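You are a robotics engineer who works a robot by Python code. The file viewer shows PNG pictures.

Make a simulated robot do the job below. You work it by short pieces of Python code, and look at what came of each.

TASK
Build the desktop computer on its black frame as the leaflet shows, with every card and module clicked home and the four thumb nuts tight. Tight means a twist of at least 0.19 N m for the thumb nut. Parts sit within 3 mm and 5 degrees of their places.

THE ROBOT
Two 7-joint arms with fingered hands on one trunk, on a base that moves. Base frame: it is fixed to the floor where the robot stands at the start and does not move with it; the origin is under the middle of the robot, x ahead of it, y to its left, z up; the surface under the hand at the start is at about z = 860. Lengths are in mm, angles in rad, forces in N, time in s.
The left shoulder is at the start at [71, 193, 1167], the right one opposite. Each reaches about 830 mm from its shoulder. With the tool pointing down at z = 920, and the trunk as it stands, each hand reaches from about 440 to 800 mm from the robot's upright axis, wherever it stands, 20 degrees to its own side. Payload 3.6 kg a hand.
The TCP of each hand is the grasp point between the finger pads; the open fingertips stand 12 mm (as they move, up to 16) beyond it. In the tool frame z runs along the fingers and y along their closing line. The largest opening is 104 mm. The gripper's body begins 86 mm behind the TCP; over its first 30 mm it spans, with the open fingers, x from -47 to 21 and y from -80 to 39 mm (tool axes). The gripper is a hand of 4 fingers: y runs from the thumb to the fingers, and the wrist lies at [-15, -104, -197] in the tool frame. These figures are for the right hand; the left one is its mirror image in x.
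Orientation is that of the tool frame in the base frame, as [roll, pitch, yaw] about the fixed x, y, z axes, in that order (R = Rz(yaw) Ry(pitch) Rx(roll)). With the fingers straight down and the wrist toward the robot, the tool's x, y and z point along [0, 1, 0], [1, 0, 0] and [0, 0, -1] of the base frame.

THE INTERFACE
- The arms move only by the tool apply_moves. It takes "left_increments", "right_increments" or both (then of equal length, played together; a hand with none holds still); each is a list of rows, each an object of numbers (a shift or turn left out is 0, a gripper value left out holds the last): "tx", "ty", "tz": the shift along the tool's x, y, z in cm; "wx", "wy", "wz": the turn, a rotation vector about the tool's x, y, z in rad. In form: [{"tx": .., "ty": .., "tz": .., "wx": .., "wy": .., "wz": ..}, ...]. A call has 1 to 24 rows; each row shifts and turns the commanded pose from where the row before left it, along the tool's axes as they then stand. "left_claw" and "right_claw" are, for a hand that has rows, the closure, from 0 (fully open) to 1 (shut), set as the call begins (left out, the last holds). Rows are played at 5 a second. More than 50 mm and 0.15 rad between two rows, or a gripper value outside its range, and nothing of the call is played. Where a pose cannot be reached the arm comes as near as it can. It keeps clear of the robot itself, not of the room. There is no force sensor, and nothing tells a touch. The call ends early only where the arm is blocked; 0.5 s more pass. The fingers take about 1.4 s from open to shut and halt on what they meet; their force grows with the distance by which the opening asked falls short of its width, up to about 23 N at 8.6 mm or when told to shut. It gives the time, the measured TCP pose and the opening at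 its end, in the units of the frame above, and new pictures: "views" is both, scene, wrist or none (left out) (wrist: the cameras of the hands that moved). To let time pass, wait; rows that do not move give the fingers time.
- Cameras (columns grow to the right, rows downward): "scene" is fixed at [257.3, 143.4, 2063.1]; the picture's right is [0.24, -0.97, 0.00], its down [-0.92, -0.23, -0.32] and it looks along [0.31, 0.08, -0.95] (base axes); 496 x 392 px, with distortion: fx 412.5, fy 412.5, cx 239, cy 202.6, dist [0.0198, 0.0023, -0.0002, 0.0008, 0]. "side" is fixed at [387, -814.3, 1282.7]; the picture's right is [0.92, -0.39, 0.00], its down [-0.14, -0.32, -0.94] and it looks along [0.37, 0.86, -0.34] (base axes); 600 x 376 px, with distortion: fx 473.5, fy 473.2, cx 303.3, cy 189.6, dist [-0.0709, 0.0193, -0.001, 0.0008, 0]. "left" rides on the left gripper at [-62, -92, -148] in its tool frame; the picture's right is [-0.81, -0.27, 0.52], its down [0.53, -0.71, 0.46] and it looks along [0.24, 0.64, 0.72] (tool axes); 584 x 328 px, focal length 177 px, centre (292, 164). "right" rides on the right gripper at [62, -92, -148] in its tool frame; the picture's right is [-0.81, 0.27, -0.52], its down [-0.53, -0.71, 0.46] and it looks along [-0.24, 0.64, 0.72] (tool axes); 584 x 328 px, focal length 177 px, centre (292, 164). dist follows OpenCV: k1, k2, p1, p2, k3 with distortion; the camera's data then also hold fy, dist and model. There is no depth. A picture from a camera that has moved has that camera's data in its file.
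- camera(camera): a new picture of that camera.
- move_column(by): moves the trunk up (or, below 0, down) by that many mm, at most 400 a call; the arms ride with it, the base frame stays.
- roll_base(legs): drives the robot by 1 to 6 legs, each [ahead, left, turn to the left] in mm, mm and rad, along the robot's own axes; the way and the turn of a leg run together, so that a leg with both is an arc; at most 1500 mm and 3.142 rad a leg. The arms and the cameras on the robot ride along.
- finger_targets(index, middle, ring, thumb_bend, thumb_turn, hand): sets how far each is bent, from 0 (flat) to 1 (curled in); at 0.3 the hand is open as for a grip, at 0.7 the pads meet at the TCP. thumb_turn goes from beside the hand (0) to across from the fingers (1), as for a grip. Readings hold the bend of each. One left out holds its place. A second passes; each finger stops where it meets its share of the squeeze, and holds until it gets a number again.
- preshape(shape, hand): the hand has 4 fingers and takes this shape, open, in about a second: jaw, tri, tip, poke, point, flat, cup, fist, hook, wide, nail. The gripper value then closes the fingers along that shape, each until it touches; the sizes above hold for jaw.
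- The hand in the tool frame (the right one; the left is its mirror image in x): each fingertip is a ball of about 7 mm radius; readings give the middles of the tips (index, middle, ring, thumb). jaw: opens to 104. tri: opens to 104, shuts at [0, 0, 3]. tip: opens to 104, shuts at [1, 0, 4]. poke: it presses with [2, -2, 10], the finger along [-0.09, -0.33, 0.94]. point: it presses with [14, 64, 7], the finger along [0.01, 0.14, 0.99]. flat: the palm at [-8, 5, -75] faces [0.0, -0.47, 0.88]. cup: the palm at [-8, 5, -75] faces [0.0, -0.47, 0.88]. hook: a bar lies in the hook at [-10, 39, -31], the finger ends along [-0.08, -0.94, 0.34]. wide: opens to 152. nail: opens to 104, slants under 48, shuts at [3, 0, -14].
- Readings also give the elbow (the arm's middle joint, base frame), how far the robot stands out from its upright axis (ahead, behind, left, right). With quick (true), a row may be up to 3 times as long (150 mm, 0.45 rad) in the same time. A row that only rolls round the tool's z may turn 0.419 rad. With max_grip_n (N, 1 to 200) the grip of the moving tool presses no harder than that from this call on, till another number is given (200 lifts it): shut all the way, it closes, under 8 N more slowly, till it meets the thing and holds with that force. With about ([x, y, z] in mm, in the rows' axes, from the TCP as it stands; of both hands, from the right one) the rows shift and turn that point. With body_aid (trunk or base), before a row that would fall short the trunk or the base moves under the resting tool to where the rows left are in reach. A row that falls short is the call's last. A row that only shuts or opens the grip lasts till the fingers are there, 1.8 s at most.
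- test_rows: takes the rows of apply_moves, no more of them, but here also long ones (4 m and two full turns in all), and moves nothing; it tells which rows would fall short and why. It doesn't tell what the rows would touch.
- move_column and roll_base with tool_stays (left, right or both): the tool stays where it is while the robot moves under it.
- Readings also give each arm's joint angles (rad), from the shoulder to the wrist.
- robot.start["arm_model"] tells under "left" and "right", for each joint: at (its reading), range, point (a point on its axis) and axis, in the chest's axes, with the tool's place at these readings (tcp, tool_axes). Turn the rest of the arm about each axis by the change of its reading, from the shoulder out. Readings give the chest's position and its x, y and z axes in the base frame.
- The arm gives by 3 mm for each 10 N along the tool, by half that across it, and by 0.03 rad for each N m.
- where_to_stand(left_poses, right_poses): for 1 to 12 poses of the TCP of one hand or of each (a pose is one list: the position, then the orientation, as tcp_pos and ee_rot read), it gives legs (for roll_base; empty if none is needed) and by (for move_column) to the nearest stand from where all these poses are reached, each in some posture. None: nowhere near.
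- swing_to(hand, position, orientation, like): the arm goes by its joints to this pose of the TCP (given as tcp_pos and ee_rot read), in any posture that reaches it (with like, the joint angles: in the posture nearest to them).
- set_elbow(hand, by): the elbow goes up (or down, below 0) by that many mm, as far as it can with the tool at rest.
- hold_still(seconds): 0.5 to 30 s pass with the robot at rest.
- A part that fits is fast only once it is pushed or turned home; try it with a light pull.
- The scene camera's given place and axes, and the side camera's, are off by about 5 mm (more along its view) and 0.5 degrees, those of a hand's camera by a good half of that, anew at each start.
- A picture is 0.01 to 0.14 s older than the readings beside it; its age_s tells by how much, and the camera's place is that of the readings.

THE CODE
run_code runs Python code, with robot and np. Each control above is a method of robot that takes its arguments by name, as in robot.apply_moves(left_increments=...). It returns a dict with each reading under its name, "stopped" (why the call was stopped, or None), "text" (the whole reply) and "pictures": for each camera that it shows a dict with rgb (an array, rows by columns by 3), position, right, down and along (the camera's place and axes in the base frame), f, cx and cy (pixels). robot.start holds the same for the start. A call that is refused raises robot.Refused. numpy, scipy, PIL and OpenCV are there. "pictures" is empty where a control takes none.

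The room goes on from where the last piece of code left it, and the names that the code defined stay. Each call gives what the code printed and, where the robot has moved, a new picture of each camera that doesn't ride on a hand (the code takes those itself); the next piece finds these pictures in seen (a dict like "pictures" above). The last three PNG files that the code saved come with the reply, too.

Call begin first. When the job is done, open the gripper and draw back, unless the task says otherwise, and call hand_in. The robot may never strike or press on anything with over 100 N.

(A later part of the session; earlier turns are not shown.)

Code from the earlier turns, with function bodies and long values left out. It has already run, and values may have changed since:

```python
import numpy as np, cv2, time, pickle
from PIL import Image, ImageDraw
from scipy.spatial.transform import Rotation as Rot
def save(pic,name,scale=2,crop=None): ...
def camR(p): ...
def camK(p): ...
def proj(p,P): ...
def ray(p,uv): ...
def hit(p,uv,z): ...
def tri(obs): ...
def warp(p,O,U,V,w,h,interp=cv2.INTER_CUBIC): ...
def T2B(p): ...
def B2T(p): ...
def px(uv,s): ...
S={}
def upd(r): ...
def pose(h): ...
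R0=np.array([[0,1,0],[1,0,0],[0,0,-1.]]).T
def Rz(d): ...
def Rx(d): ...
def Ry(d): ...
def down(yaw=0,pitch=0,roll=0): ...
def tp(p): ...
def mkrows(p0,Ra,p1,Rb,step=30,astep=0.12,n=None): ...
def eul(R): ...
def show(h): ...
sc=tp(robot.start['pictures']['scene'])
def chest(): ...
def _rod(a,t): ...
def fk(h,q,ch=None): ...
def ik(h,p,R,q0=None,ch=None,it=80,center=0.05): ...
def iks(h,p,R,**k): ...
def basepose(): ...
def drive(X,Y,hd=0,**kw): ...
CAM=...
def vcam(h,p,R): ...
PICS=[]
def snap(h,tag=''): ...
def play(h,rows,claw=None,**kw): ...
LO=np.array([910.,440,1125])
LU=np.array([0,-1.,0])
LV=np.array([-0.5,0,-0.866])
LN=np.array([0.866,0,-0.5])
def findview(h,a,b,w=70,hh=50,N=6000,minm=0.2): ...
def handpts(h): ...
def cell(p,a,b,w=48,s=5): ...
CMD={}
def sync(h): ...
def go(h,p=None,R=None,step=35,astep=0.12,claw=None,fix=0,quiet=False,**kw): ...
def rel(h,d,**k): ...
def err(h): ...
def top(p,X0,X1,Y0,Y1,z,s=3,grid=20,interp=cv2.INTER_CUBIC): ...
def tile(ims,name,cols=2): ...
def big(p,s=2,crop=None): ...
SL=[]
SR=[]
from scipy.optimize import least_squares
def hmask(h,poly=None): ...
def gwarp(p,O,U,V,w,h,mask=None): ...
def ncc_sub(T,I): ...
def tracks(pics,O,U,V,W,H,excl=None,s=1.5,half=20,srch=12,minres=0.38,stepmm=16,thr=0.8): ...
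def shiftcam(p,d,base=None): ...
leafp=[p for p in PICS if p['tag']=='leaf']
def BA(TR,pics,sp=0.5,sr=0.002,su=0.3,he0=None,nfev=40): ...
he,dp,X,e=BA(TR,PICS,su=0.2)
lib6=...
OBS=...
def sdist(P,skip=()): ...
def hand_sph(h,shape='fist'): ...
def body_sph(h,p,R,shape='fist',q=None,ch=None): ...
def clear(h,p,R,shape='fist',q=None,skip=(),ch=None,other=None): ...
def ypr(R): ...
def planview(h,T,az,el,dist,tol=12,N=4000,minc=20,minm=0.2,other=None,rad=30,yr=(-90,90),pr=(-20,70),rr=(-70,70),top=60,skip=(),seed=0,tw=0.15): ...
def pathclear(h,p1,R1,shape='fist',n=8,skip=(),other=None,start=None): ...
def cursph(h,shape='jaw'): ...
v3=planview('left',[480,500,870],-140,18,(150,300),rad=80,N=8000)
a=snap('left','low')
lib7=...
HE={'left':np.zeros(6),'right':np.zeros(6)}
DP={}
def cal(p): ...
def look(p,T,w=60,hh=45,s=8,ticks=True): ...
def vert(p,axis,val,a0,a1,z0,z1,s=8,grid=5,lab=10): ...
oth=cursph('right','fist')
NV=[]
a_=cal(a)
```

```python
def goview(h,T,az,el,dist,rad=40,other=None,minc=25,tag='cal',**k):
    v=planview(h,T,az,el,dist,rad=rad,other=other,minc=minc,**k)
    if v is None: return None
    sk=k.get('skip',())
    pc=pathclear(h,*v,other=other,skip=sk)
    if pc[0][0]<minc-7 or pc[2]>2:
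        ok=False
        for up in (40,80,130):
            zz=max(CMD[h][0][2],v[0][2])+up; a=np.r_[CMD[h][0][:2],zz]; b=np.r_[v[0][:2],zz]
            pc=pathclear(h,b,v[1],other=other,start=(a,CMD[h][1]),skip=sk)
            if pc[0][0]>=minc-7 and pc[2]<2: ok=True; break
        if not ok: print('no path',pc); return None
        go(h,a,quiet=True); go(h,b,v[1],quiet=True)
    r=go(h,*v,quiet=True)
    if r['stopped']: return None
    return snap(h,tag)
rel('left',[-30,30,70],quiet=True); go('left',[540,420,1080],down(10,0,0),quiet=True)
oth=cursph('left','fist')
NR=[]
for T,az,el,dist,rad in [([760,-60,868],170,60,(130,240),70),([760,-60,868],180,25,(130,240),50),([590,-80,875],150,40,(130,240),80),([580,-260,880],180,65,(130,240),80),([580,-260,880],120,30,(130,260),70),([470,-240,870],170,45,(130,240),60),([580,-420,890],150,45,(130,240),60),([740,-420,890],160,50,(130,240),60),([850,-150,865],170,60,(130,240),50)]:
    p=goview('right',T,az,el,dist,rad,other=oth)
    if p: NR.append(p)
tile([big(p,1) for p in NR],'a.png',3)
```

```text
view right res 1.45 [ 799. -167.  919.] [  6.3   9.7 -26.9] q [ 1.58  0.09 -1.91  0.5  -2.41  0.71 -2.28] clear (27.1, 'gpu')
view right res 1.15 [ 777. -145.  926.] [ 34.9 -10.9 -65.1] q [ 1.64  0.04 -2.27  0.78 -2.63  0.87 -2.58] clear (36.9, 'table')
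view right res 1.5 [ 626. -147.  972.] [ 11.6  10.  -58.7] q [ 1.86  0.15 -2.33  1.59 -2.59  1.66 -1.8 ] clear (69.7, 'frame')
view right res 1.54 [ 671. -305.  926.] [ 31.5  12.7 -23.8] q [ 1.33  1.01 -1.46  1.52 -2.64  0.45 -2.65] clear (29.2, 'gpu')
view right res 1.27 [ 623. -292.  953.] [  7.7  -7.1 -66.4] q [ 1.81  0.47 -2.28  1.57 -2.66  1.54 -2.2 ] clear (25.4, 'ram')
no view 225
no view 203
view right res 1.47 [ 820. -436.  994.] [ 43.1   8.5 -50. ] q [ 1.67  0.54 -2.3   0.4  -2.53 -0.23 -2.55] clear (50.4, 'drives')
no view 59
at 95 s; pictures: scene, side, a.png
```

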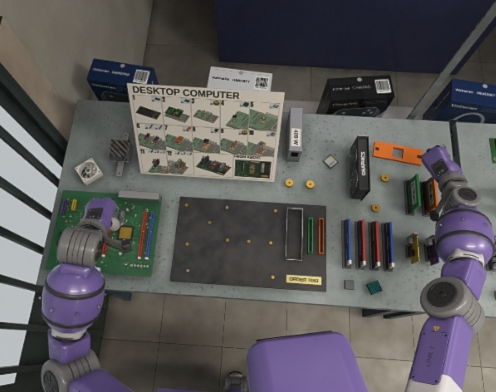

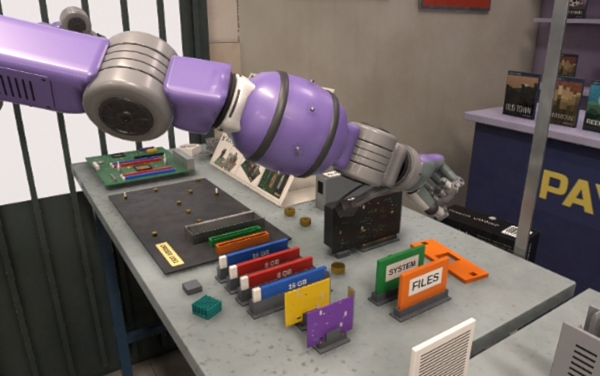

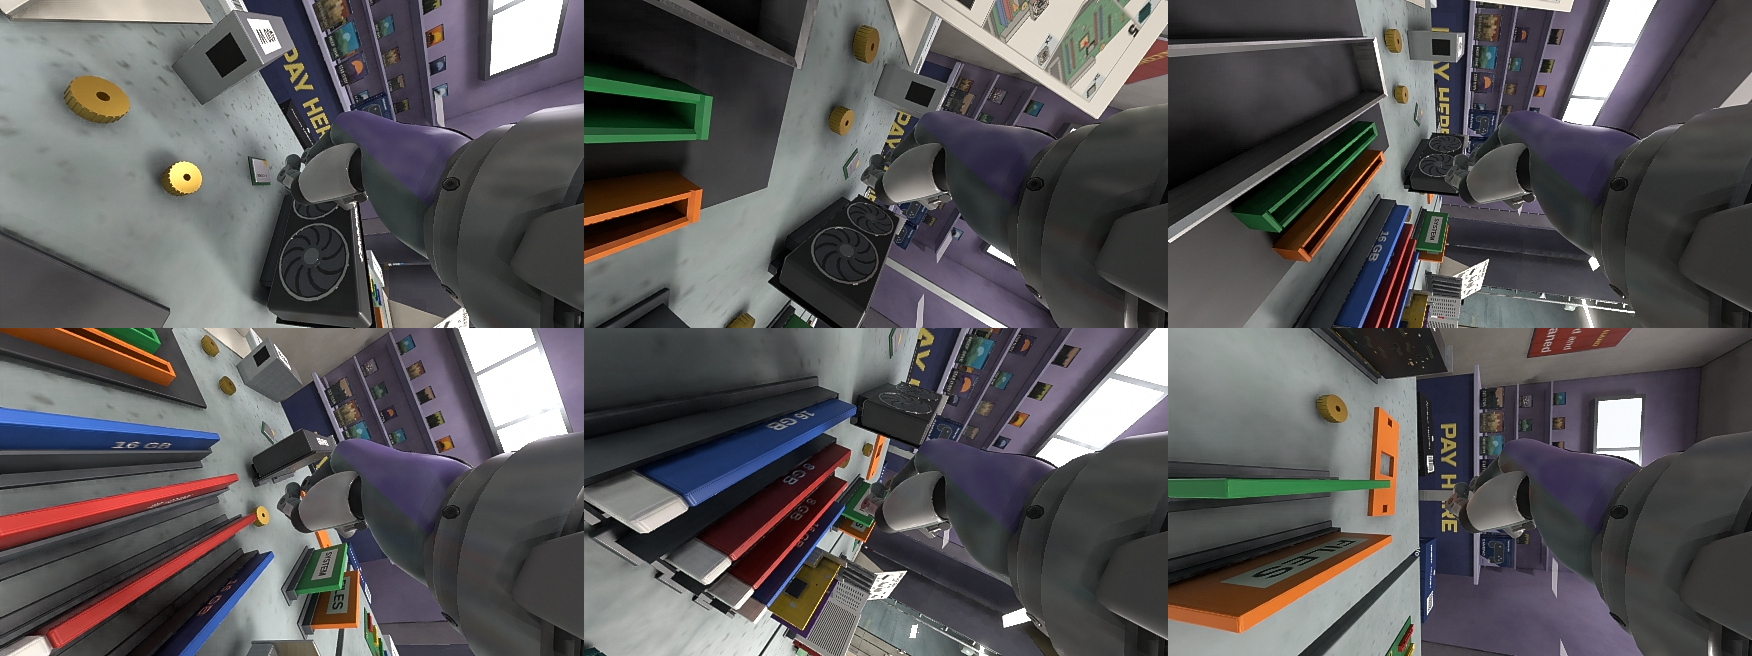

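```python
show('right')
go('right',[740,-330,1180],down(10,25,-10),quiet=True); show('right')
q=np.array(S['right_joint angles']); q2=q.copy(); q2[4]+=np.pi; q2[5]*=-1; q2[6]+=np.pi
r_=ik('right',*CMD['right'],q0=q2); print(r_)
try:
    r=upd(robot.swing_to(hand='right',position=[float(x) for x in T2B(CMD['right'][0])],orientation=eul(CMD['right'][1]),like=[float(x) for x in r_['q']])); print(r['text'][:300])
except robot.Refused as e: print('refused',e)
show('right'); print(err('right'))
```

```text
right pos [ 822.2 -436.8  993.7] ypr [ 42.8   8.5 -50. ] w 95.9 q [1.67, 0.497, -2.431, 0.335, -2.396, -0.272, -2.543] elb [ 377. -323. 1212.] t 94.7
right pos [ 740.7 -334.2 1180.8] ypr [ 9.8 24.9 -9.8] w 95.9 q [2.302, 0.951, -2.164, 1.449, -2.075, 0.476, -2.398] elb [ 286. -433. 1356.] t 96.6
{'q': array([ 2.2745837 ,  0.96457728, -2.11576351,  1.46640205,  1.03530967, -0.50231852,  0.74693683]), 'ep': np.float64(1.0227283594473877e-05), 'er': np.float64(2.0930771310082652e-07), 'marg': np.float64(0.44986649038677795), 'elbow': array([ 288.52778053, -431.9061895 , 1348.31570235]), 'wrist': array([ 561.47044844, -341.75066374, 1314.26420819])}
clock: 100.8
left_tcp_pos: [458.3, 511.4, 1078.4]
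left_ee_rot: [3.14, -0.001, 1.919]
left_width: 0.0
left_shape: fist
left_bend: [1.0, 1.0, 1.0, 0.86, 0.85]
left_fingertips: [[-6.2, -4.4, -56.7], [10.3, -7.0, -57.4], [25.7, -8.7, -62.7], [-20.4, 18.1, -20.1]]
left_joint angles: [0.635, 0.929, 0.098,
right pos [ 739.1 -328.9 1179.9] ypr [ 9.7 25.1 -9.8] w 95.9 q [2.171, 0.981, -1.984, 1.456, 1.014, -0.543, 0.705] elb [ 292. -435. 1336.] t 100.8
[-0.9  1.1 -0.1  3.2 -1.  -3.8]
at 101 s; pictures: scene, side
```

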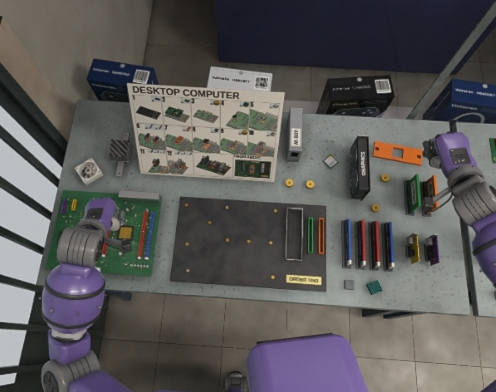

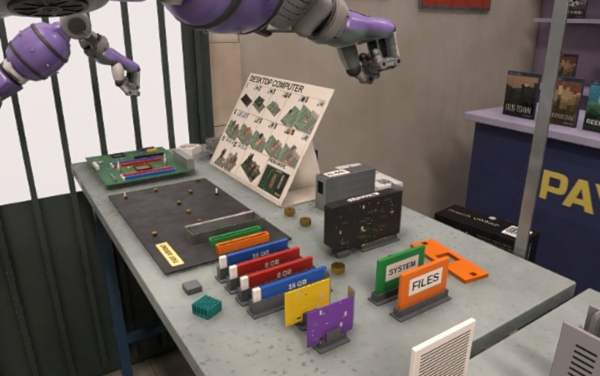

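```python
t=time.time()
cs=lambda L:[cal(p) for p in L]
TRt=tracks(cs(SR+NR),[1000,10,859.5],[0,-1,0],[-1,0,0],550,600,thr=0.8,srch=8)
TRt2=tracks(cs(SL+SR+NV+NR),[900,690,859.5],[0,-1,0],[-1,0,0],850,500,thr=0.8,srch=6)
TRb=tracks(cs(SL+NV),[700,678,877.5],[0,-1,0],[-1,0,0],320,260,thr=0.8,srch=7,stepmm=12,half=16)
TRl=tracks(cs(leafp+SL+SR+NV+NR),LO,LU,LV,420,297,thr=0.8,stepmm=22)
TR=TRt+TRt2+TRb+TRl
he,dp,X,e=BA(TR,PICS,su=0.15,sp=0.5,sr=0.0013); print(time.time()-t)
print(he.round(4)); print('median err',np.median(np.linalg.norm(e,axis=1)))
D=np.array(list(dp.values())); print(D.std(0),np.abs(D).max(0))
i=0
for n,T_ in (('t',TRt),('t2',TRt2),('b',TRb)):
    Xs=X[i:i+len(T_)]; i+=len(T_); print(n,len(Xs),np.percentile(Xs[:,2],[10,25,50,75,90]).round(1))
    z0=np.percentile(Xs[:,2],35); k=np.abs(Xs[:,2]-z0)<1.0; c=np.linalg.lstsq(np.c_[Xs[k,:2]-[600,0],np.ones(k.sum())],Xs[k,2],rcond=None)[0]; print(c,k.sum())
```

```text
44.10343909263611
[[ 0.7487  0.7816 -0.0138 -0.0014  0.0026 -0.0034]
 [-2.4194  4.0685  0.9236 -0.0057 -0.001   0.0005]]
median err 0.06160776454908241
[0.50224587 0.53996018 0.66697878 0.00092587 0.00103657 0.00108497] [1.12294247 1.22775342 1.6779868  0.00240975 0.00238789 0.00303828]
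t 238 [859.1 859.4 859.7 860.4 864.1]
[ -0.00027432   0.00104765 859.9306818 ] 175
t2 218 [859.6 860.  860.5 876.9 879.4]
[ -0.00030313   0.00004277 860.06392417] 115
b 295 [878.2 878.5 878.7 879.2 884.6]
[  0.00198304  -0.0012103  879.31988664] 229
at 101 s; pictures: none, as the robot has not moved
```

```python
HE['left'],HE['right']=he; DP.update(dp); XBA=X; TRBA=TR
lib8 = r'''
def mosaic(pics,X0,X1,Y0,Y1,z,s=3,pw=6):
    O=[X1,Y1,z];U=np.array([0,-1/s,0]);V=np.array([-1/s,0,0]);w=int((Y1-Y0)*s);h=int((X1-X0)*s); acc=np.zeros((h,w,3));ws=np.zeros((h,w))
    j,i=np.meshgrid(np.arange(w),np.arange(h)); P=np.array(O)+j[...,None]*U+i[...,None]*V
    for p in pics:
        p=cal(p); _,m,res=gwarp(p,O,U,V,w,h); d=p['position']-P; el=d[...,2]/np.linalg.norm(d,axis=2)
        wt=(res*el**3)**pw*np.clip(cv2.distanceTransform(m.astype(np.uint8),cv2.DIST_L2,3)/20,0,1)
        acc+=warp(p,O,U,V,w,h)*wt[...,None]; ws+=wt
    return (acc/(ws[...,None]+1e-12)).clip(0,255).astype(np.uint8)
def gridon(a,X0,X1,Y0,Y1,s,grid=20):
    im=Image.fromarray(a); d=ImageDraw.Draw(im)
    for X in range(int(np.ceil(X0/grid))*grid,int(X1)+1,grid):
        v=(X1-X)*s; d.line([0,v,8,v],fill='cyan'); d.text((10,v-5),str(X),fill='cyan')
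        for Y in range(int(np.ceil(Y0/grid))*grid,int(Y1)+1,grid):
            u=(Y1-Y)*s; d.point([(u,v),(u+1,v),(u-1,v),(u,v+1),(u,v-1)],fill='cyan')
    for Y in range(int(np.ceil(Y0/grid))*grid,int(Y1)+1,grid):
        u=(Y1-Y)*s; d.line([u,0,u,8],fill='cyan'); d.text((u-8,10),str(Y),fill='cyan')
    return im
def seesP(p,P,marg=8):
    p=cal(p); uv=proj(p,np.array(P,float))
    if (np.array(P)-p['position'])@p['along']<10 or not(marg<uv[0]<584-marg and marg<uv[1]<328-marg): return False
    return hmask(p['h'])[int(uv[1]),int(uv[0])]>0
def best(pics,P,n=4):
    P=np.array(P,float); L=[p for p in pics if seesP(p,P)]
    L.sort(key=lambda p:(P-p['position'])@p['along']); return [cal(p) for p in L[:n]]
'''
open('lib8.py','w').write(lib8); exec(lib8)
M=mosaic(SL+NV,440,700,355,680,878.6,s=5); gridon(M,440,700,355,680,5).save('a.png')
ims=[]
for P in ([469,260,872],[669,159,872]):
    for p in best(SL+NV+SR,P,4): ims.append(top(p,P[0]-15,P[0]+15,P[1]-15,P[1]+15,872,s=12,grid=5))
tile(ims,'b.png',4)
tile([vert(cal(NV[8]),'x',669,135,185,855,900,s=14),vert(cal(NV[7]),'x',669,135,185,855,900,s=14)],'c.png')
```

```text
at 101 s; pictures: a.png, b.png, c.png
```

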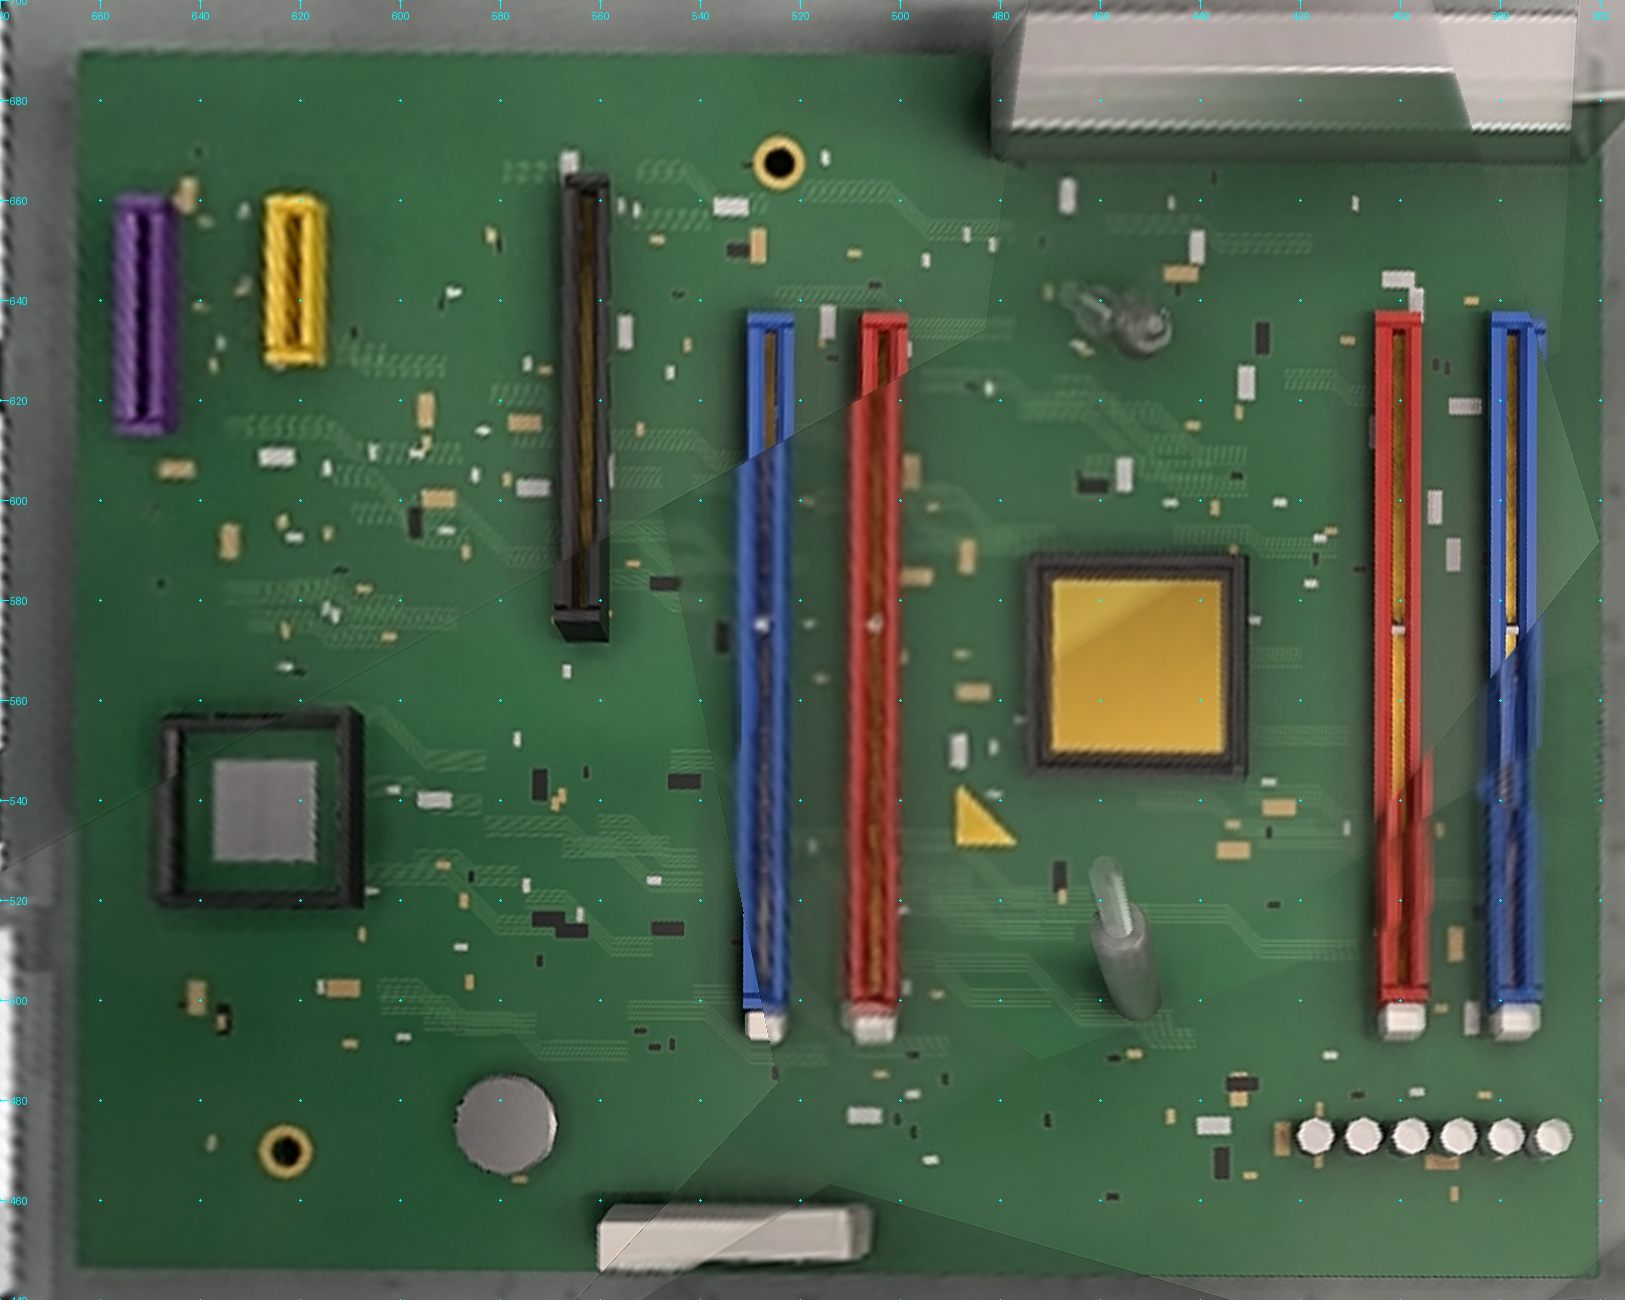

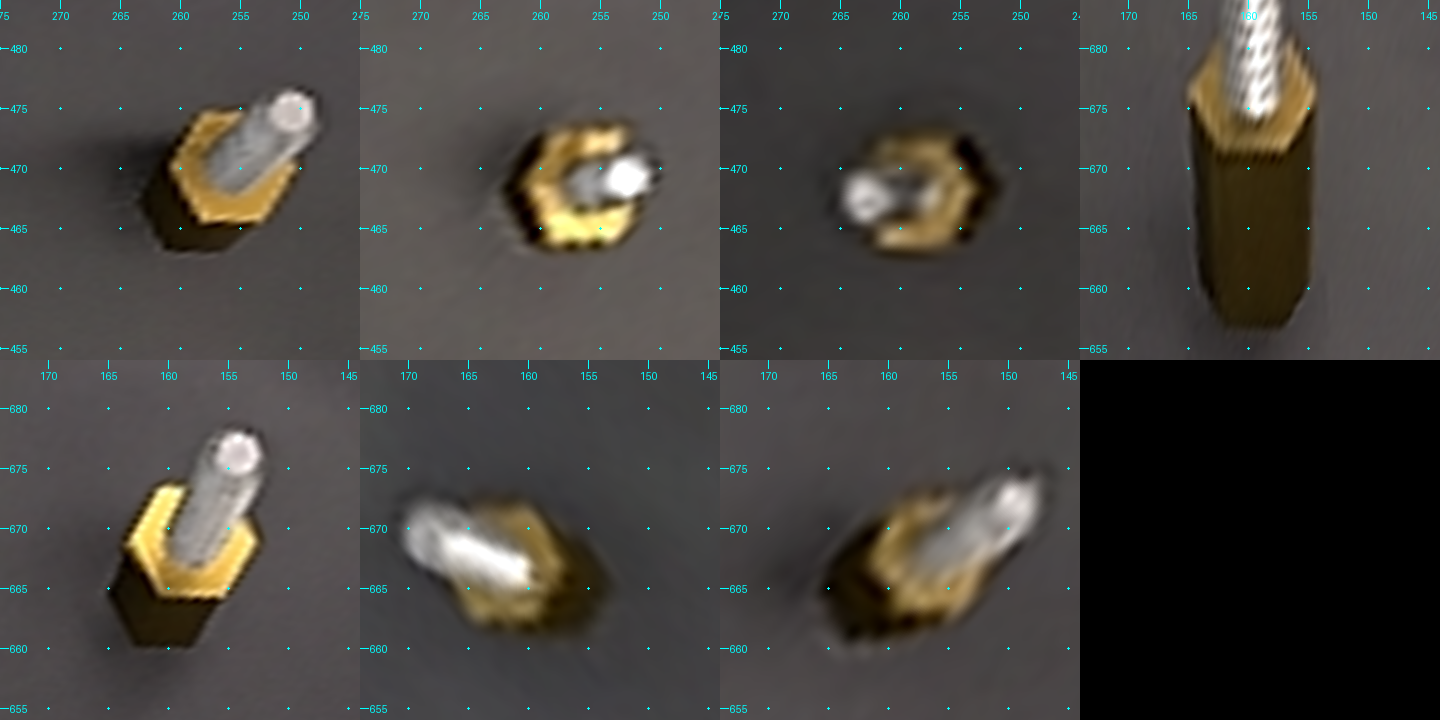

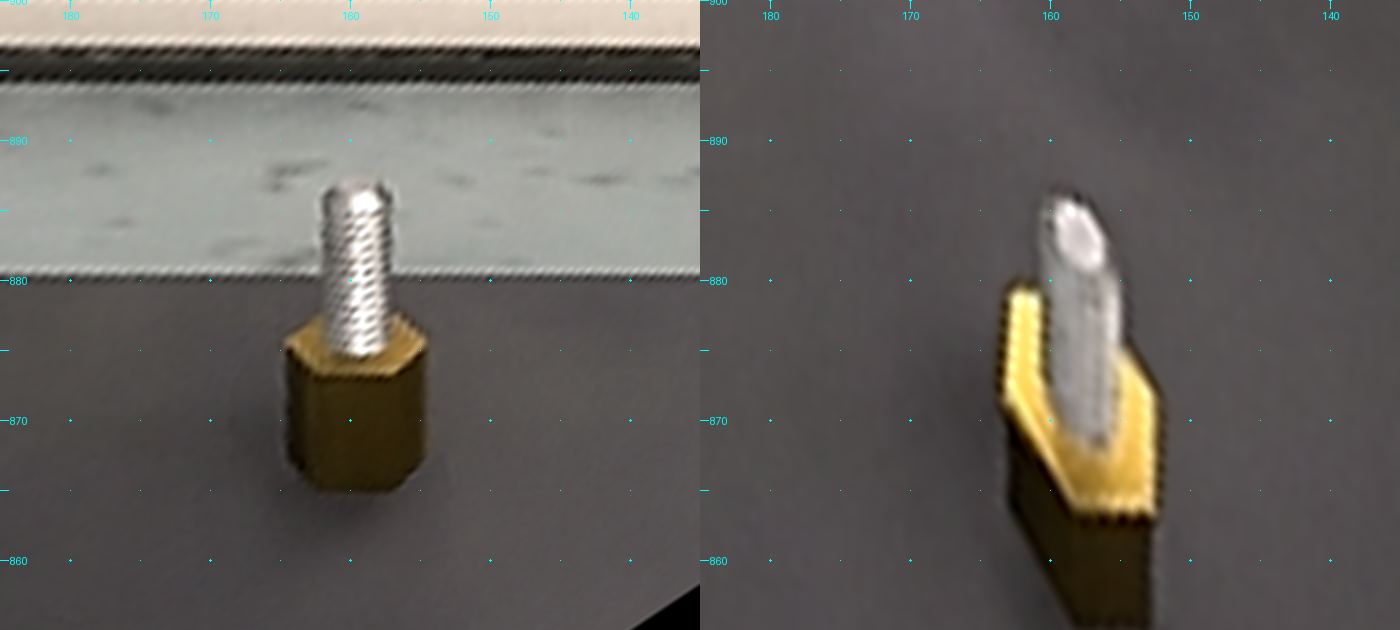

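```python
def triP(obs):
    "obs: (picture, 3D point picked on some plane in that picture)"
    X,e=tri([(cal(p),proj(cal(p),np.array(P,float))) for p,P in obs]); return X.round(2),np.abs(e).max()
b=best(SL+NV+SR,[469,260,872],4); print(triP(zip(b,[(474.7,250.8,872),(469.3,252.7,872),(467.6,262.8,872)])),triP(zip(b,[(470.2,255.6,872),(468.7,256.3,872),(468.2,258.2,872)])))
b=best(SL+NV+SR,[669,159,872],4); print(triP(zip(b,[(669,159.5,886.3),(676.2,154.3,872),(669.3,168,872),(672.2,149.3,872)])),triP(zip(b,[(669,159.5,875.5),(668.8,158.0,872)])))
go('right',[600,-150,1130],down(20,10,0),quiet=True)
go('left',[560,250,1060],down(-45,0,0),quiet=True)
show('left');show('right')
def claw(h,c,n=1,**kw):
    r=play(h,[dict(tx=0.0)]*n,c,**kw); return r
TIPS={}
for sh in ('jaw','tri','tip','nail'):
    upd(robot.preshape(shape=sh,hand='left'))
    for c in (0.3,0.5,0.7,0.8,0.9,1.0):
        claw('left',c); TIPS[sh,c]=np.array(S['left_fingertips']); print(sh,c,S['left_width'],S['left_fingertips'],S['left_bend'])
```

```text
(array([468.34, 257.63, 887.77]), np.float64(0.2)) (array([468.54, 257.2 , 875.76]), np.float64(0.6))
(array([665.93, 159.38, 887.61]), np.float64(0.6)) (array([665.87, 159.5 , 877.03]), np.float64(0.1))
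left pos [ 560.7  252.5 1063. ] ypr [-45.3  -0.    0.4] w 0.0 q [0.894, 0.754, -0.223, 1.785, 1.19, -1.573, -0.342] elb [ 259.  402. 1108.] t 104.9
right pos [ 596.1 -151.5 1129. ] ypr [20.1 10.1  0.3] w 95.9 q [2.224, 0.969, -1.97, 1.995, 1.115, -0.803, 0.922] elb [ 289. -432. 1344.] t 104.9
jaw 0.3 73.4 [[-5.2, 43.5, 4.6], [10.0, 44.0, 3.6], [27.4, 43.7, 0.2], [-1.0, -43.4, 3.2]] [0.42, 0.42, 0.42, 0.42, 0.99]
jaw 0.5 51.9 [[-6.2, 33.0, 4.8], [10.4, 32.8, 3.1], [28.5, 34.2, -0.6], [-0.1, -34.0, 3.0]] [0.5, 0.5, 0.5, 0.5, 1.0]
jaw 0.7 30.9 [[-5.9, 22.0, 3.9], [10.7, 21.2, 4.0], [28.6, 22.5, 0.1], [0.9, -23.8, 3.7]] [0.58, 0.58, 0.58, 0.58, 1.0]
jaw 0.8 21.5 [[-6.3, 18.3, 4.0], [10.3, 18.1, 3.6], [28.4, 17.3, -0.4], [-0.1, -18.0, 2.8]] [0.62, 0.62, 0.62, 0.62, 1.0]
jaw 0.9 11.4 [[-6.4, 11.7, 4.0], [10.5, 11.5, 3.9], [27.9, 12.7, -0.2], [0.5, -13.6, 2.9]] [0.66, 0.66, 0.66, 0.66, 1.0]
jaw 1.0 0.0 [[-6.5, 3.9, 4.2], [11.0, 2.0, 3.6], [28.1, 4.7, 0.0], [-0.6, -4.3, 1.6]] [0.7, 0.71, 0.71, 0.7, 1.0]
tri 0.3 76.0 [[-7.8, 43.8, 4.0], [7.8, 43.1, 3.6], [25.2, -7.5, -54.8], [0.2, -44.5, 3.4]] [0.41, 0.42, 0.95, 0.41, 0.99]
tri 0.5 52.4 [[-8.2, 33.3, 3.6], [9.0, 33.0, 3.9], [24.8, -6.8, -55.3], [-0.1, -33.7, 2.2]] [0.5, 0.5, 0.95, 0.5, 1.0]
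tri 0.7 30.5 [[-7.8, 20.9, 4.3], [7.4, 22.2, 3.7], [24.8, -6.8, -55.3], [0.6, -23.3, 2.7]] [0.59, 0.59, 0.95, 0.58, 1.0]
tri 0.8 20.0 [[-9.2, 18.2, 3.5], [8.5, 16.7, 3.5], [25.1, -6.9, -54.5], [0.5, -17.6, 2.5]] [0.61, 0.62, 0.95, 0.62, 1.0]
tri 0.9 10.4 [[-9.1, 10.8, 4.9], [9.1, 11.0, 3.8], [25.0, -7.4, -56.0], [-0.4, -11.4, 2.7]] [0.68, 0.67, 0.95, 0.66, 1.0]
tri 1.0 0.0 [[-8.9, 3.6, 4.2], [10.5, 3.0, 2.5], [24.8, -6.6, -58.9], [0.8, 0.6, 2.4]] [0.71, 0.71, 0.97, 0.7, 1.0]
tip 0.3 71.2 [[0.6, 42.7, 4.0], [8.9, -4.5, -46.9], [24.9, -7.4, -55.3], [0.3, -45.0, 3.4]] [0.42, 0.93, 0.95, 0.42, 0.99]
tip 0.5 50.5 [[-0.1, 30.9, 3.7], [8.9, -4.5, -46.9], [24.9, -7.4, -55.3], [0.1, -34.2, 3.4]] [0.51, 0.93, 0.95, 0.49, 1.0]
tip 0.7 27.1 [[-0.4, 18.5, 3.5], [8.9, -4.5, -46.9], [24.4, -7.3, -56.0], [-0.6, -20.2, 2.4]] [0.6, 0.93, 0.95, 0.6, 1.0]
tip 0.8 19.7 [[-0.6, 16.0, 3.9], [9.1, -4.1, -48.5], [24.4, -7.3, -56.0], [0.1, -16.6, 3.0]] [0.63, 0.93, 0.95, 0.62, 1.0]
tip 0.9 12.0 [[-1.2, 11.2, 2.4], [9.0, -4.1, -47.8], [24.4, -7.3, -56.0], [0.6, -11.3, 1.3]] [0.67, 0.93, 0.95, 0.66, 1.0]
tip 1.0 0.0 [[-2.2, 3.7, 3.8], [9.4, -4.2, -48.3], [24.7, -7.6, -57.3], [0.3, -5.9, 2.6]] [0.7, 0.94, 0.96, 0.7, 1.0]
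nail 0.3 72.2 [[0.0, 43.2, 3.8], [8.9, -4.4, -47.0], [25.3, -7.2, -54.8], [0.0, -43.9, 2.9]] [0.42, 0.93, 0.95, 0.43, 1.0]
nail 0.5 53.6 [[-0.6, 27.3, -10.1], [9.5, -4.5, -48.8], [24.6, -6.5, -57.1], [0.6, -27.8, -9.9]] [0.62, 0.94, 0.96, 0.37, 1.0]
nail 0.7 32.2 [[-2.2, 22.8, -14.4], [9.3, -3.6, -46.6], [24.8, -7.4, -54.4], [-1.9, -23.1, -15.0]] [0.7, 0.93, 0.95, 0.5, 1.0]
nail 0.8 21.0 [[-1.8, 18.1, -13.3], [9.3, -3.6, -46.6], [24.8, -7.4, -54.4], [-1.8, -17.7, -15.3]] [0.72, 0.93, 0.95, 0.5, 1.0]
nail 0.9 10.2 [[-4.8, 9.5, -14.6], [8.8, -3.7, -48.2], [25.0, -7.2, -56.1], [-2.8, -11.5, -16.2]] [0.75, 0.94, 0.96, 0.5, 1.0]
nail 1.0 0.0 [[-3.8, 5.3, -13.1], [8.2, -2.1, -47.4], [25.1, -7.2, -54.6], [-2.1, -6.6, -14.8]] [0.76, 0.93, 0.95, 0.52, 1.0]
at 137 s; pictures: scene, side
```

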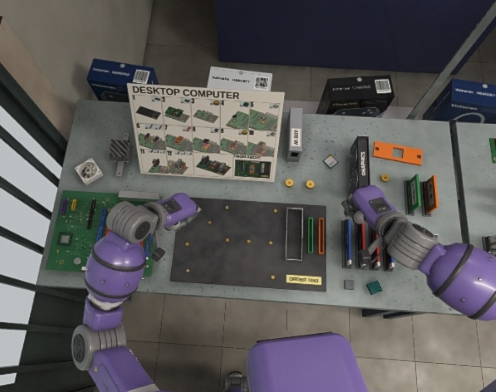

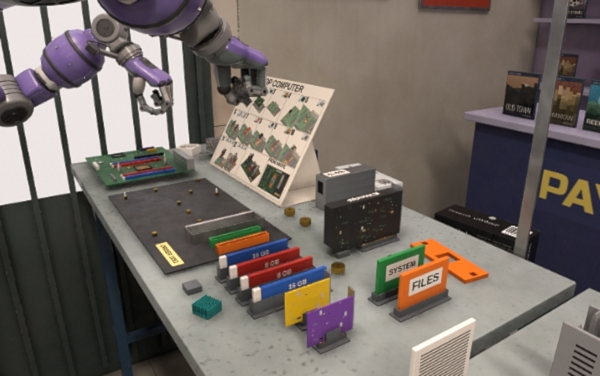

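```python
STUD={'front':np.array([468.4,257.5,887.8]),'rear':np.array([665.9,159.4,887.8])}
upd(robot.preshape(shape='jaw',hand='left')); claw('left',0.7)
def drv(X,Y,hd=0,**kw):
    r=drive(X,Y,hd,**kw); sync('left'); sync('right'); return r
drv(80,130,0)
go('left',[640,230,1010],down(-90,0,0)); show('left')
oth=cursph('left','shut')
p=goview('right',[640,230,1020],-160,5,(140,260),rad=45,other=oth,minc=30,N=10000,tag='hand')
show('right')
if p: save(p,'a.png')
```

```text
base [ 77.8 127.8   0.3]
  err [-0.5 -2.4 -1.8] [ 0.005  0.005 -0.006]
left pos [ 639.5  227.6 1008.2] ypr [-90.3  -0.3  -0.3] w 30.6 q [1.29, 0.293, -0.578, 1.035, 1.279, -1.637, -1.141] elb [ 381.  402. 1147.] t 143.7
view right res 1.59 [ 678.   94. 1028.] [  9.2  50.6 -11.9] q [ 1.57  0.45 -1.92  1.75 -0.37 -1.42  1.84] clear (43.7, 'other')
right pos [ 677.7   93.1 1029.2] ypr [  9.3  50.8 -12.1] w 95.9 q [1.583, 0.445, -1.939, 1.752, -0.365, -1.429, 1.85] elb [ 392. -170. 1195.] t 145.5
at 145 s; pictures: scene, side, a.png
```

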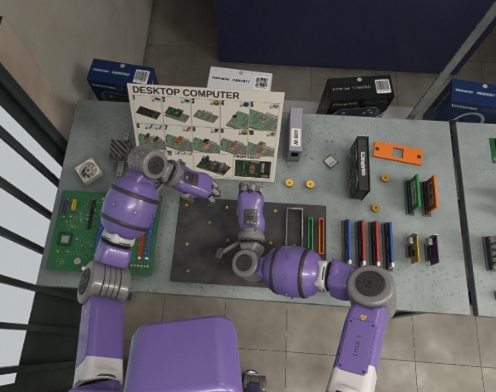

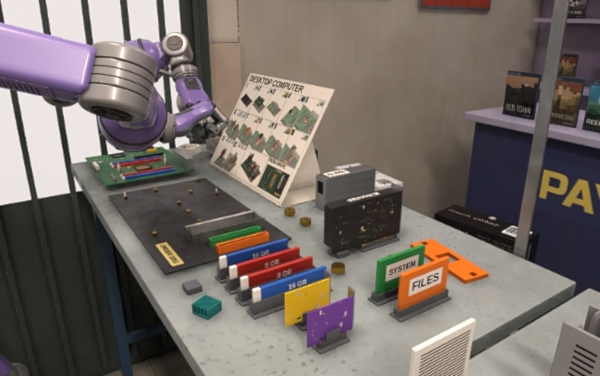

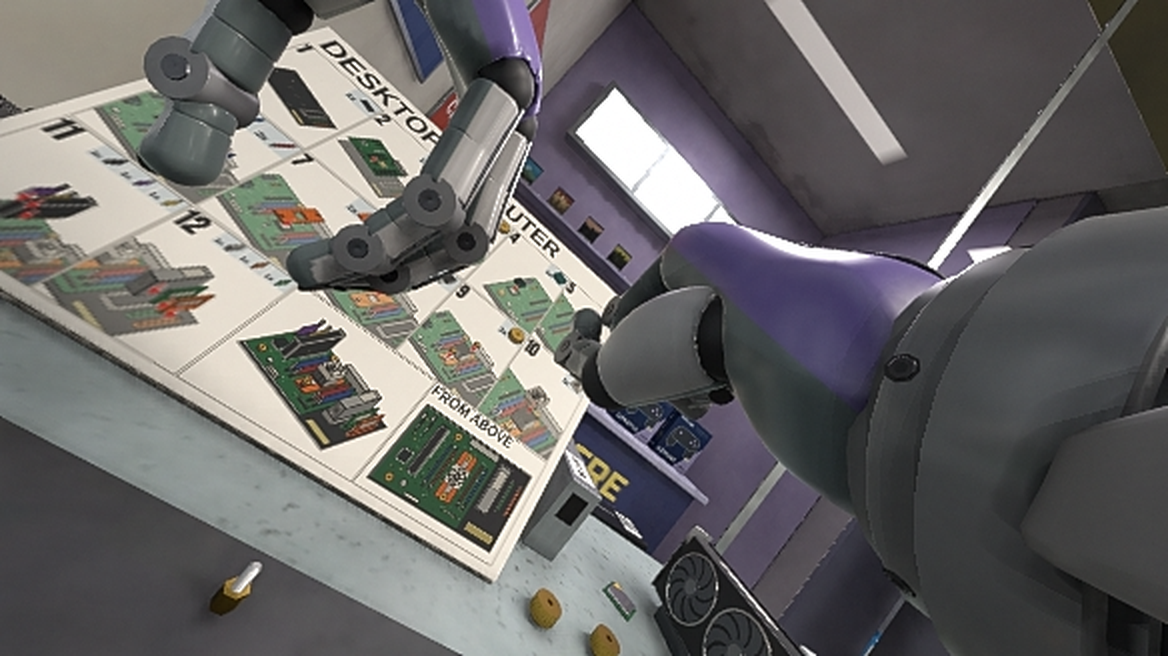

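```python
go('left',[660,205,1010],quiet=True)
def fingerview(h='left',cam='right',s=6):
    p=cal(snap(cam,'hand')); P,R=pose(h); tips=P+np.array(S[h+'_fingertips'])@R.T
    im=vert(p,'x',P[0],P[1]-55,P[1]+65,P[2]-20,P[2]+70,s=s); d=ImageDraw.Draw(im)
    for t in tips:
        q=p['position']+(t-p['position'])*(P[0]-p['position'][0])/(t[0]-p['position'][0]); u=(P[1]+65-q[1])*s; v=(P[2]+70-q[2])*s
        d.ellipse([u-7*s,v-7*s,u+7*s,v+7*s],outline='red')
    u=65*s;v=70*s; d.line([u-6,v,u+6,v],fill='yellow');d.line([u,v-6,u,v+6],fill='yellow')
    return im
ims=[]
for sh,c in (('jaw',0.7),('tri',0.93),('tip',0.77),('nail',0.7)):
    upd(robot.preshape(shape=sh,hand='left')); claw('left',c); ims.append(fingerview())
tile(ims,'a.png',2); show('left')
```

```text
left pos [ 658.3  202.5 1011.4] ypr [-90.1  -0.3  -0.2] w 30.6 q [1.37, 0.202, -0.6, 0.86, 1.25, -1.595, -1.192] elb [ 398.  372. 1163.] t 158.4
at 158 s; pictures: scene, side, a.png
```

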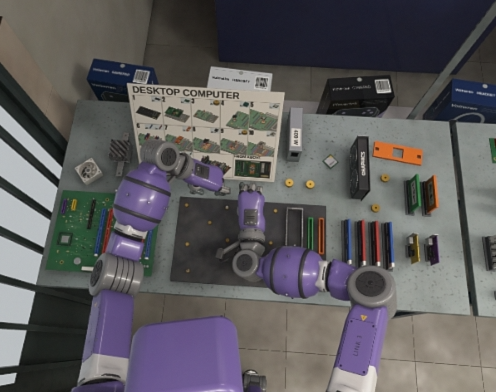

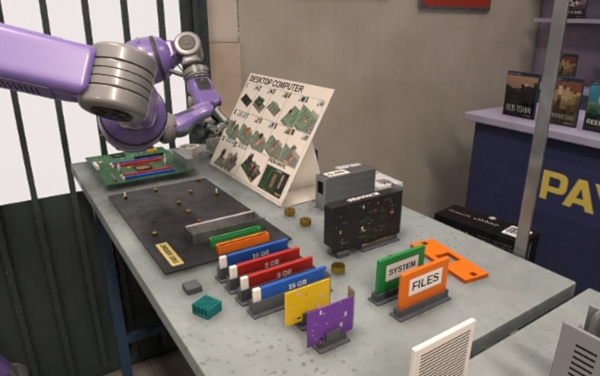

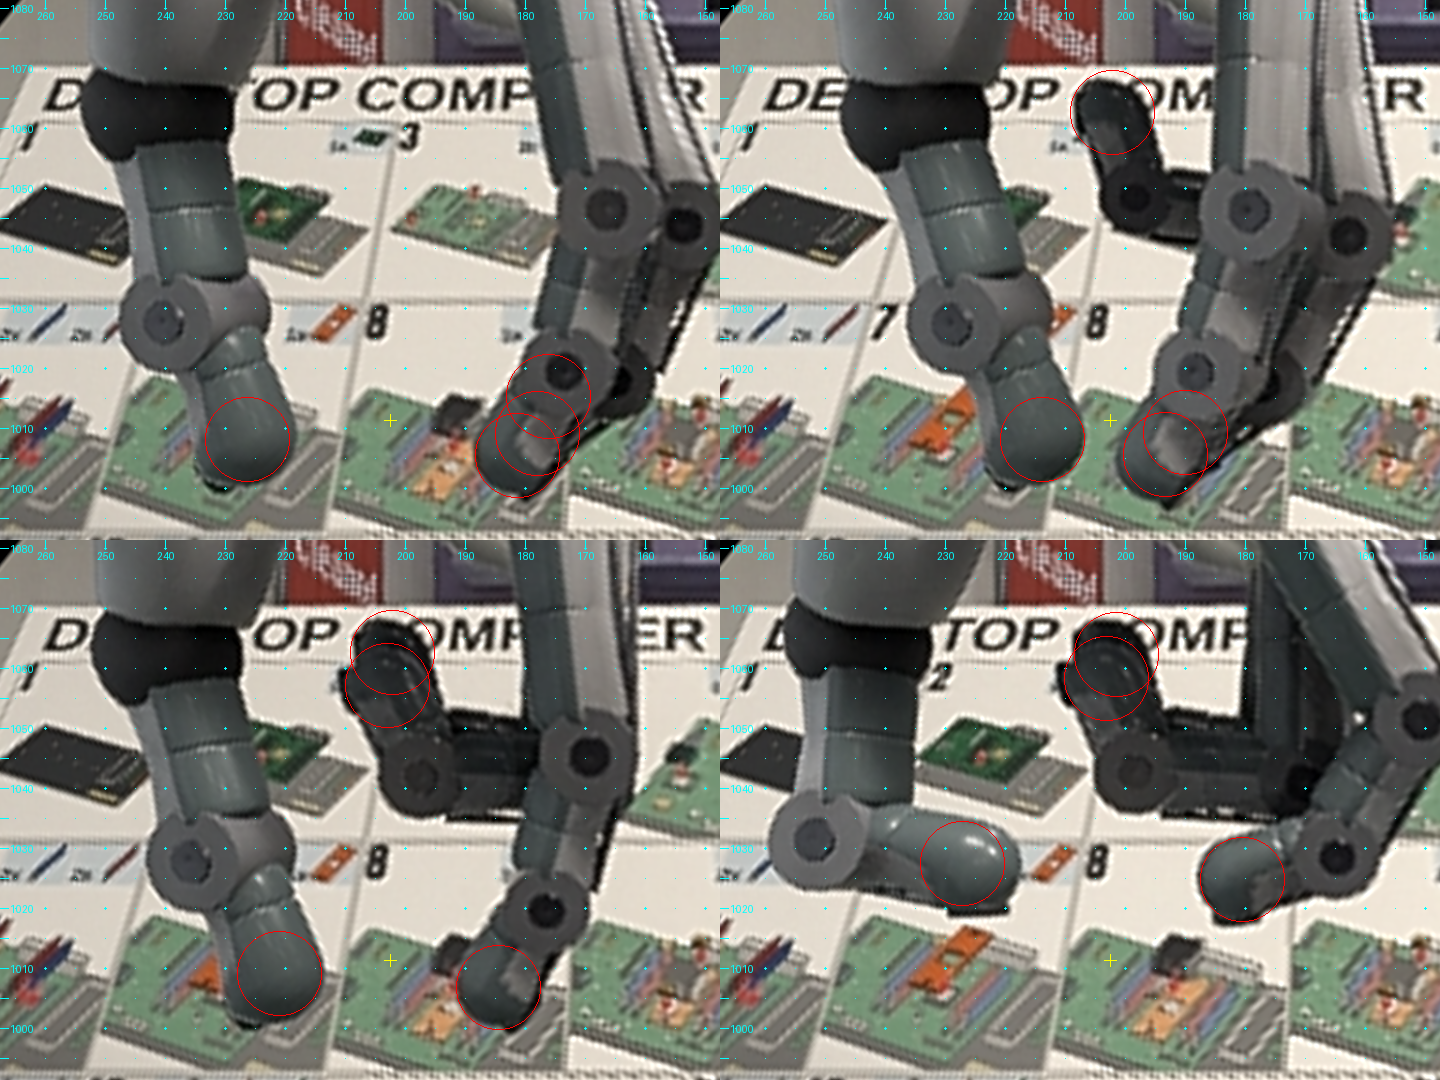

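```python
lib9 = r'''
PS=1.5; PH=16; PM=8
def dog(im): return cv2.GaussianBlur(im,(0,0),1.1)-cv2.GaussianBlur(im,(0,0),5)
def gray(p):
    if 'g' not in p: p['g']=cv2.cvtColor(p['rgb'],cv2.COLOR_RGB2GRAY).astype(np.float32)
    return p['g']
def patch(p,P,U,V,r):
    a=np.arange(-r,r+1)/PS; Q=P+a[None,:,None]*U+a[:,None,None]*V; uv=proj(p,Q).astype(np.float32)
    return dog(cv2.remap(gray(p),uv[...,0],uv[...,1],cv2.INTER_CUBIC,borderMode=cv2.BORDER_REPLICATE))
def mkmap(items):
    return dict(P=np.array([i[0] for i in items]),U=np.array([i[1] for i in items]),V=np.array([i[2] for i in items]),T=[i[3] for i in items])
def matchmap(p,M,srch=7,n=90,thr=0.72,mask=None,minres=0.3):
    P=M['P']; uv=proj(p,P); dz=(P-p['position'])@p['along']; e=PH/PS
    ok=dz>20
    m=hmask(p['h']) if mask is None else mask
    for a,b in((1,1),(1,-1),(-1,1),(-1,-1)):
        q=proj(p,P+a*e*M['U']+b*e*M['V']); ok&=(q[:,0]>1)&(q[:,0]<582)&(q[:,1]>1)&(q[:,1]<326)
        qi=np.clip(q,0,[583,327]).astype(int); ok&=m[qi[:,1],qi[:,0]]>0
    J=np.stack([proj(p,P+M['U'])-uv,proj(p,P+M['V'])-uv],1); res=np.linalg.svd(J)[1][:,1]; ok&=res>minres
    idx=np.where(ok)[0]; idx=idx[np.argsort(-res[idx])]; out=[]
    if len(idx)>2*n: idx=np.r_[idx[:n],idx[n:][np.linspace(0,len(idx)-n-1,n).astype(int)]]
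    for k in idx:
        I=patch(p,P[k],M['U'][k],M['V'][k],PH+srch+PM)[PM:-PM,PM:-PM]; o=ncc_sub(M['T'][k],I)
        if o and o[2]>thr: out.append((P[k],proj(p,P[k]+(o[0]-srch)/PS*M['U'][k]+(o[1]-srch)/PS*M['V'][k])))
    return out
def solvecam(p,ob,sp,sr,su=0.15):
    P=np.array([o[0] for o in ob]);uv=np.array([o[1] for o in ob]); sc=np.array([1,1,1,.005,.005,.005]); x=np.zeros(6); w=np.ones(len(P))
    for it,c in enumerate((400,100,25,9,4,4)):
        f=lambda x: np.r_[(((proj(shiftcam(p,x*sc),P)-uv)/su)*np.sqrt(w)[:,None]).ravel(),x*sc/[sp,sp,sp,sr,sr,sr]]
        x=least_squares(f,x,max_nfev=6).x; e=np.linalg.norm(proj(shiftcam(p,x*sc),P)-uv,axis=1); w=1/(1+(e/su)**2/c)
    return shiftcam(p,x*sc),x*sc,e
def locate(p,maps=None,sp=0.6,sr=0.0012,srch=7,verbose=False):
    p=cal(p); gray(p); ob=[]
    for M in (maps or WORLD): ob+=matchmap(p,M,srch)
    if len(ob)<4: print('locate: few',len(ob)); p['n']=0; return p
    q,d,e=solvecam(p,ob,sp,sr); q['n']=int((e<0.35).sum()); q['d']=d
    if verbose: print('loc n',q['n'],'/',len(ob),'med',np.median(e).round(2),'d',(d*[1,1,1,1e3,1e3,1e3]).round(1))
    return q
def xcam(p,R,t):
    "camera expressed in a body frame, where world = R@body + t"
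    q=dict(p); q['position']=(p['position']-t)@R
    for k in('right','down','along'): q[k]=p[k]@R
    return q
def locbody(p,M,R,t,srch=10,verbose=True,mask=None):
    "pose (R,t) of a mapped body from a located picture"
    gray(p); q=xcam(p,R,t)
    for s_ in (srch,5):
        ob=matchmap(q,M,s_,mask=mask)
        if len(ob)<5: print('locbody: few',len(ob)); return None
        q,d,e=solvecam(q,ob,20,0.1)
    R2=camR(shiftcam(p,np.zeros(6))).T@camR(q); t2=p['position']-R2@q['position']
    if verbose: print('body n',(e<0.35).sum(),'/',len(ob),'med',np.median(e).round(2))
    return R2,t2
def toolfrom(p):
    "tool pose implied by a located picture"
    p0=cal(PICS[p['id']]) if p['id'] not in DP else shiftcam(PICS[p['id']],HE[p['h']]); P,R=p['pose']
    D=camR(p).T@camR(p0); return p['position']+D@(P-p0['position']),D@R
'''
open('lib9.py','w').write(lib9); exec(lib9)
# maps
UX=np.array([0,-1.,0]);VX=np.array([-1.,0,0])
n1=len(TRt)+len(TRt2); n2=n1+len(TRb)
off=np.cumsum([0]+[len(ob) for P,ob in TRBA]); emax=[np.linalg.norm(e[off[i]:off[i+1]],axis=1).max() for i in range(len(TRBA))]
XL=XBA[n2:]; c=XL.mean(0); 
for it in range(3):
    k=np.abs((XL-c)@(LN if it==0 else nl))<(3 if it==0 else 0.7); c=XL[k].mean(0); nl=np.linalg.svd(XL[k]-c)[2][2]; nl*=np.sign(nl[0])
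print('leaflet normal',nl,c,k.sum()); lu=np.cross(nl,[0,0,1]);lu/=np.linalg.norm(lu); lv=np.cross(nl,lu); print(lu,lv)
def onplane(p,uv,c,n): d=ray(p,uv); return p['position']+d*((c-p['position'])@n)/(d@n)
it_t=[];it_l=[];it_b=[]
for i,(P,ob) in enumerate(TRBA):
    if emax[i]>0.4: continue
    p=cal(PICS[ob[0][0]]); Xi=XBA[i]
    if i<n1 and abs(Xi[2]-860)<0.9: Q=hit(p,ob[0][1],860.); it_t.append((Q,UX,VX,patch(p,Q,UX,VX,PH+PM)[PM:-PM,PM:-PM]))
    if i>=n2 and abs((Xi-c)@nl)<0.8: Q=onplane(p,ob[0][1],c,nl); it_l.append((Q,lu,lv,patch(p,Q,lu,lv,PH+PM)[PM:-PM,PM:-PM]))
    if n1<=i<n2 and abs(Xi[2]-878.6)<0.8: Q=hit(p,ob[0][1],878.6); it_b.append((Q,UX,VX,patch(p,Q,UX,VX,PH+PM)[PM:-PM,PM:-PM]))
print(len(it_t),len(it_l),len(it_b))
MT,ML,MB=mkmap(it_t),mkmap(it_l),mkmap(it_b); WORLD=[MT,ML]
im=top(sc,400,1020,-560,700,860,s=1.2,grid=0); d=ImageDraw.Draw(im)
for M_,col in((MT,'red'),(MB,'yellow')):
    for P in M_['P']: u=(700-P[1])*1.2;v=(1020-P[0])*1.2; d.ellipse([u-2,v-2,u+2,v+2],fill=col)
im.save('a.png')
t=time.time()
for p in PICS[-5:]: locate(p,verbose=True)
print(time.time()-t)
```

```text
leaflet normal [ 0.86626152 -0.0036323  -0.49957761] [ 841.98277498  234.00261638 1001.106203  ] 182
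[-0.00419304 -0.99999121  0.        ] [-0.49957322  0.00209475 -0.86626914]
266 182 200
loc n 133 / 139 med 0.1 d [ 0.5  0.3  0.8 -0.2  0.5 -1. ]
loc n 129 / 135 med 0.1 d [-0.2  1.1 -0.1  1.  -0.6 -0.6]
loc n 120 / 126 med 0.1 d [-0.1  1.2 -0.1  1.1 -0.5 -0.6]
loc n 130 / 134 med 0.11 d [-0.2  1.2 -0.2  1.1 -0.4 -0.6]
loc n 123 / 130 med 0.11 d [-0.2  1.1 -0.2  1.1 -0.2 -0.7]
3.03410005569458
at 158 s; pictures: a.png
```

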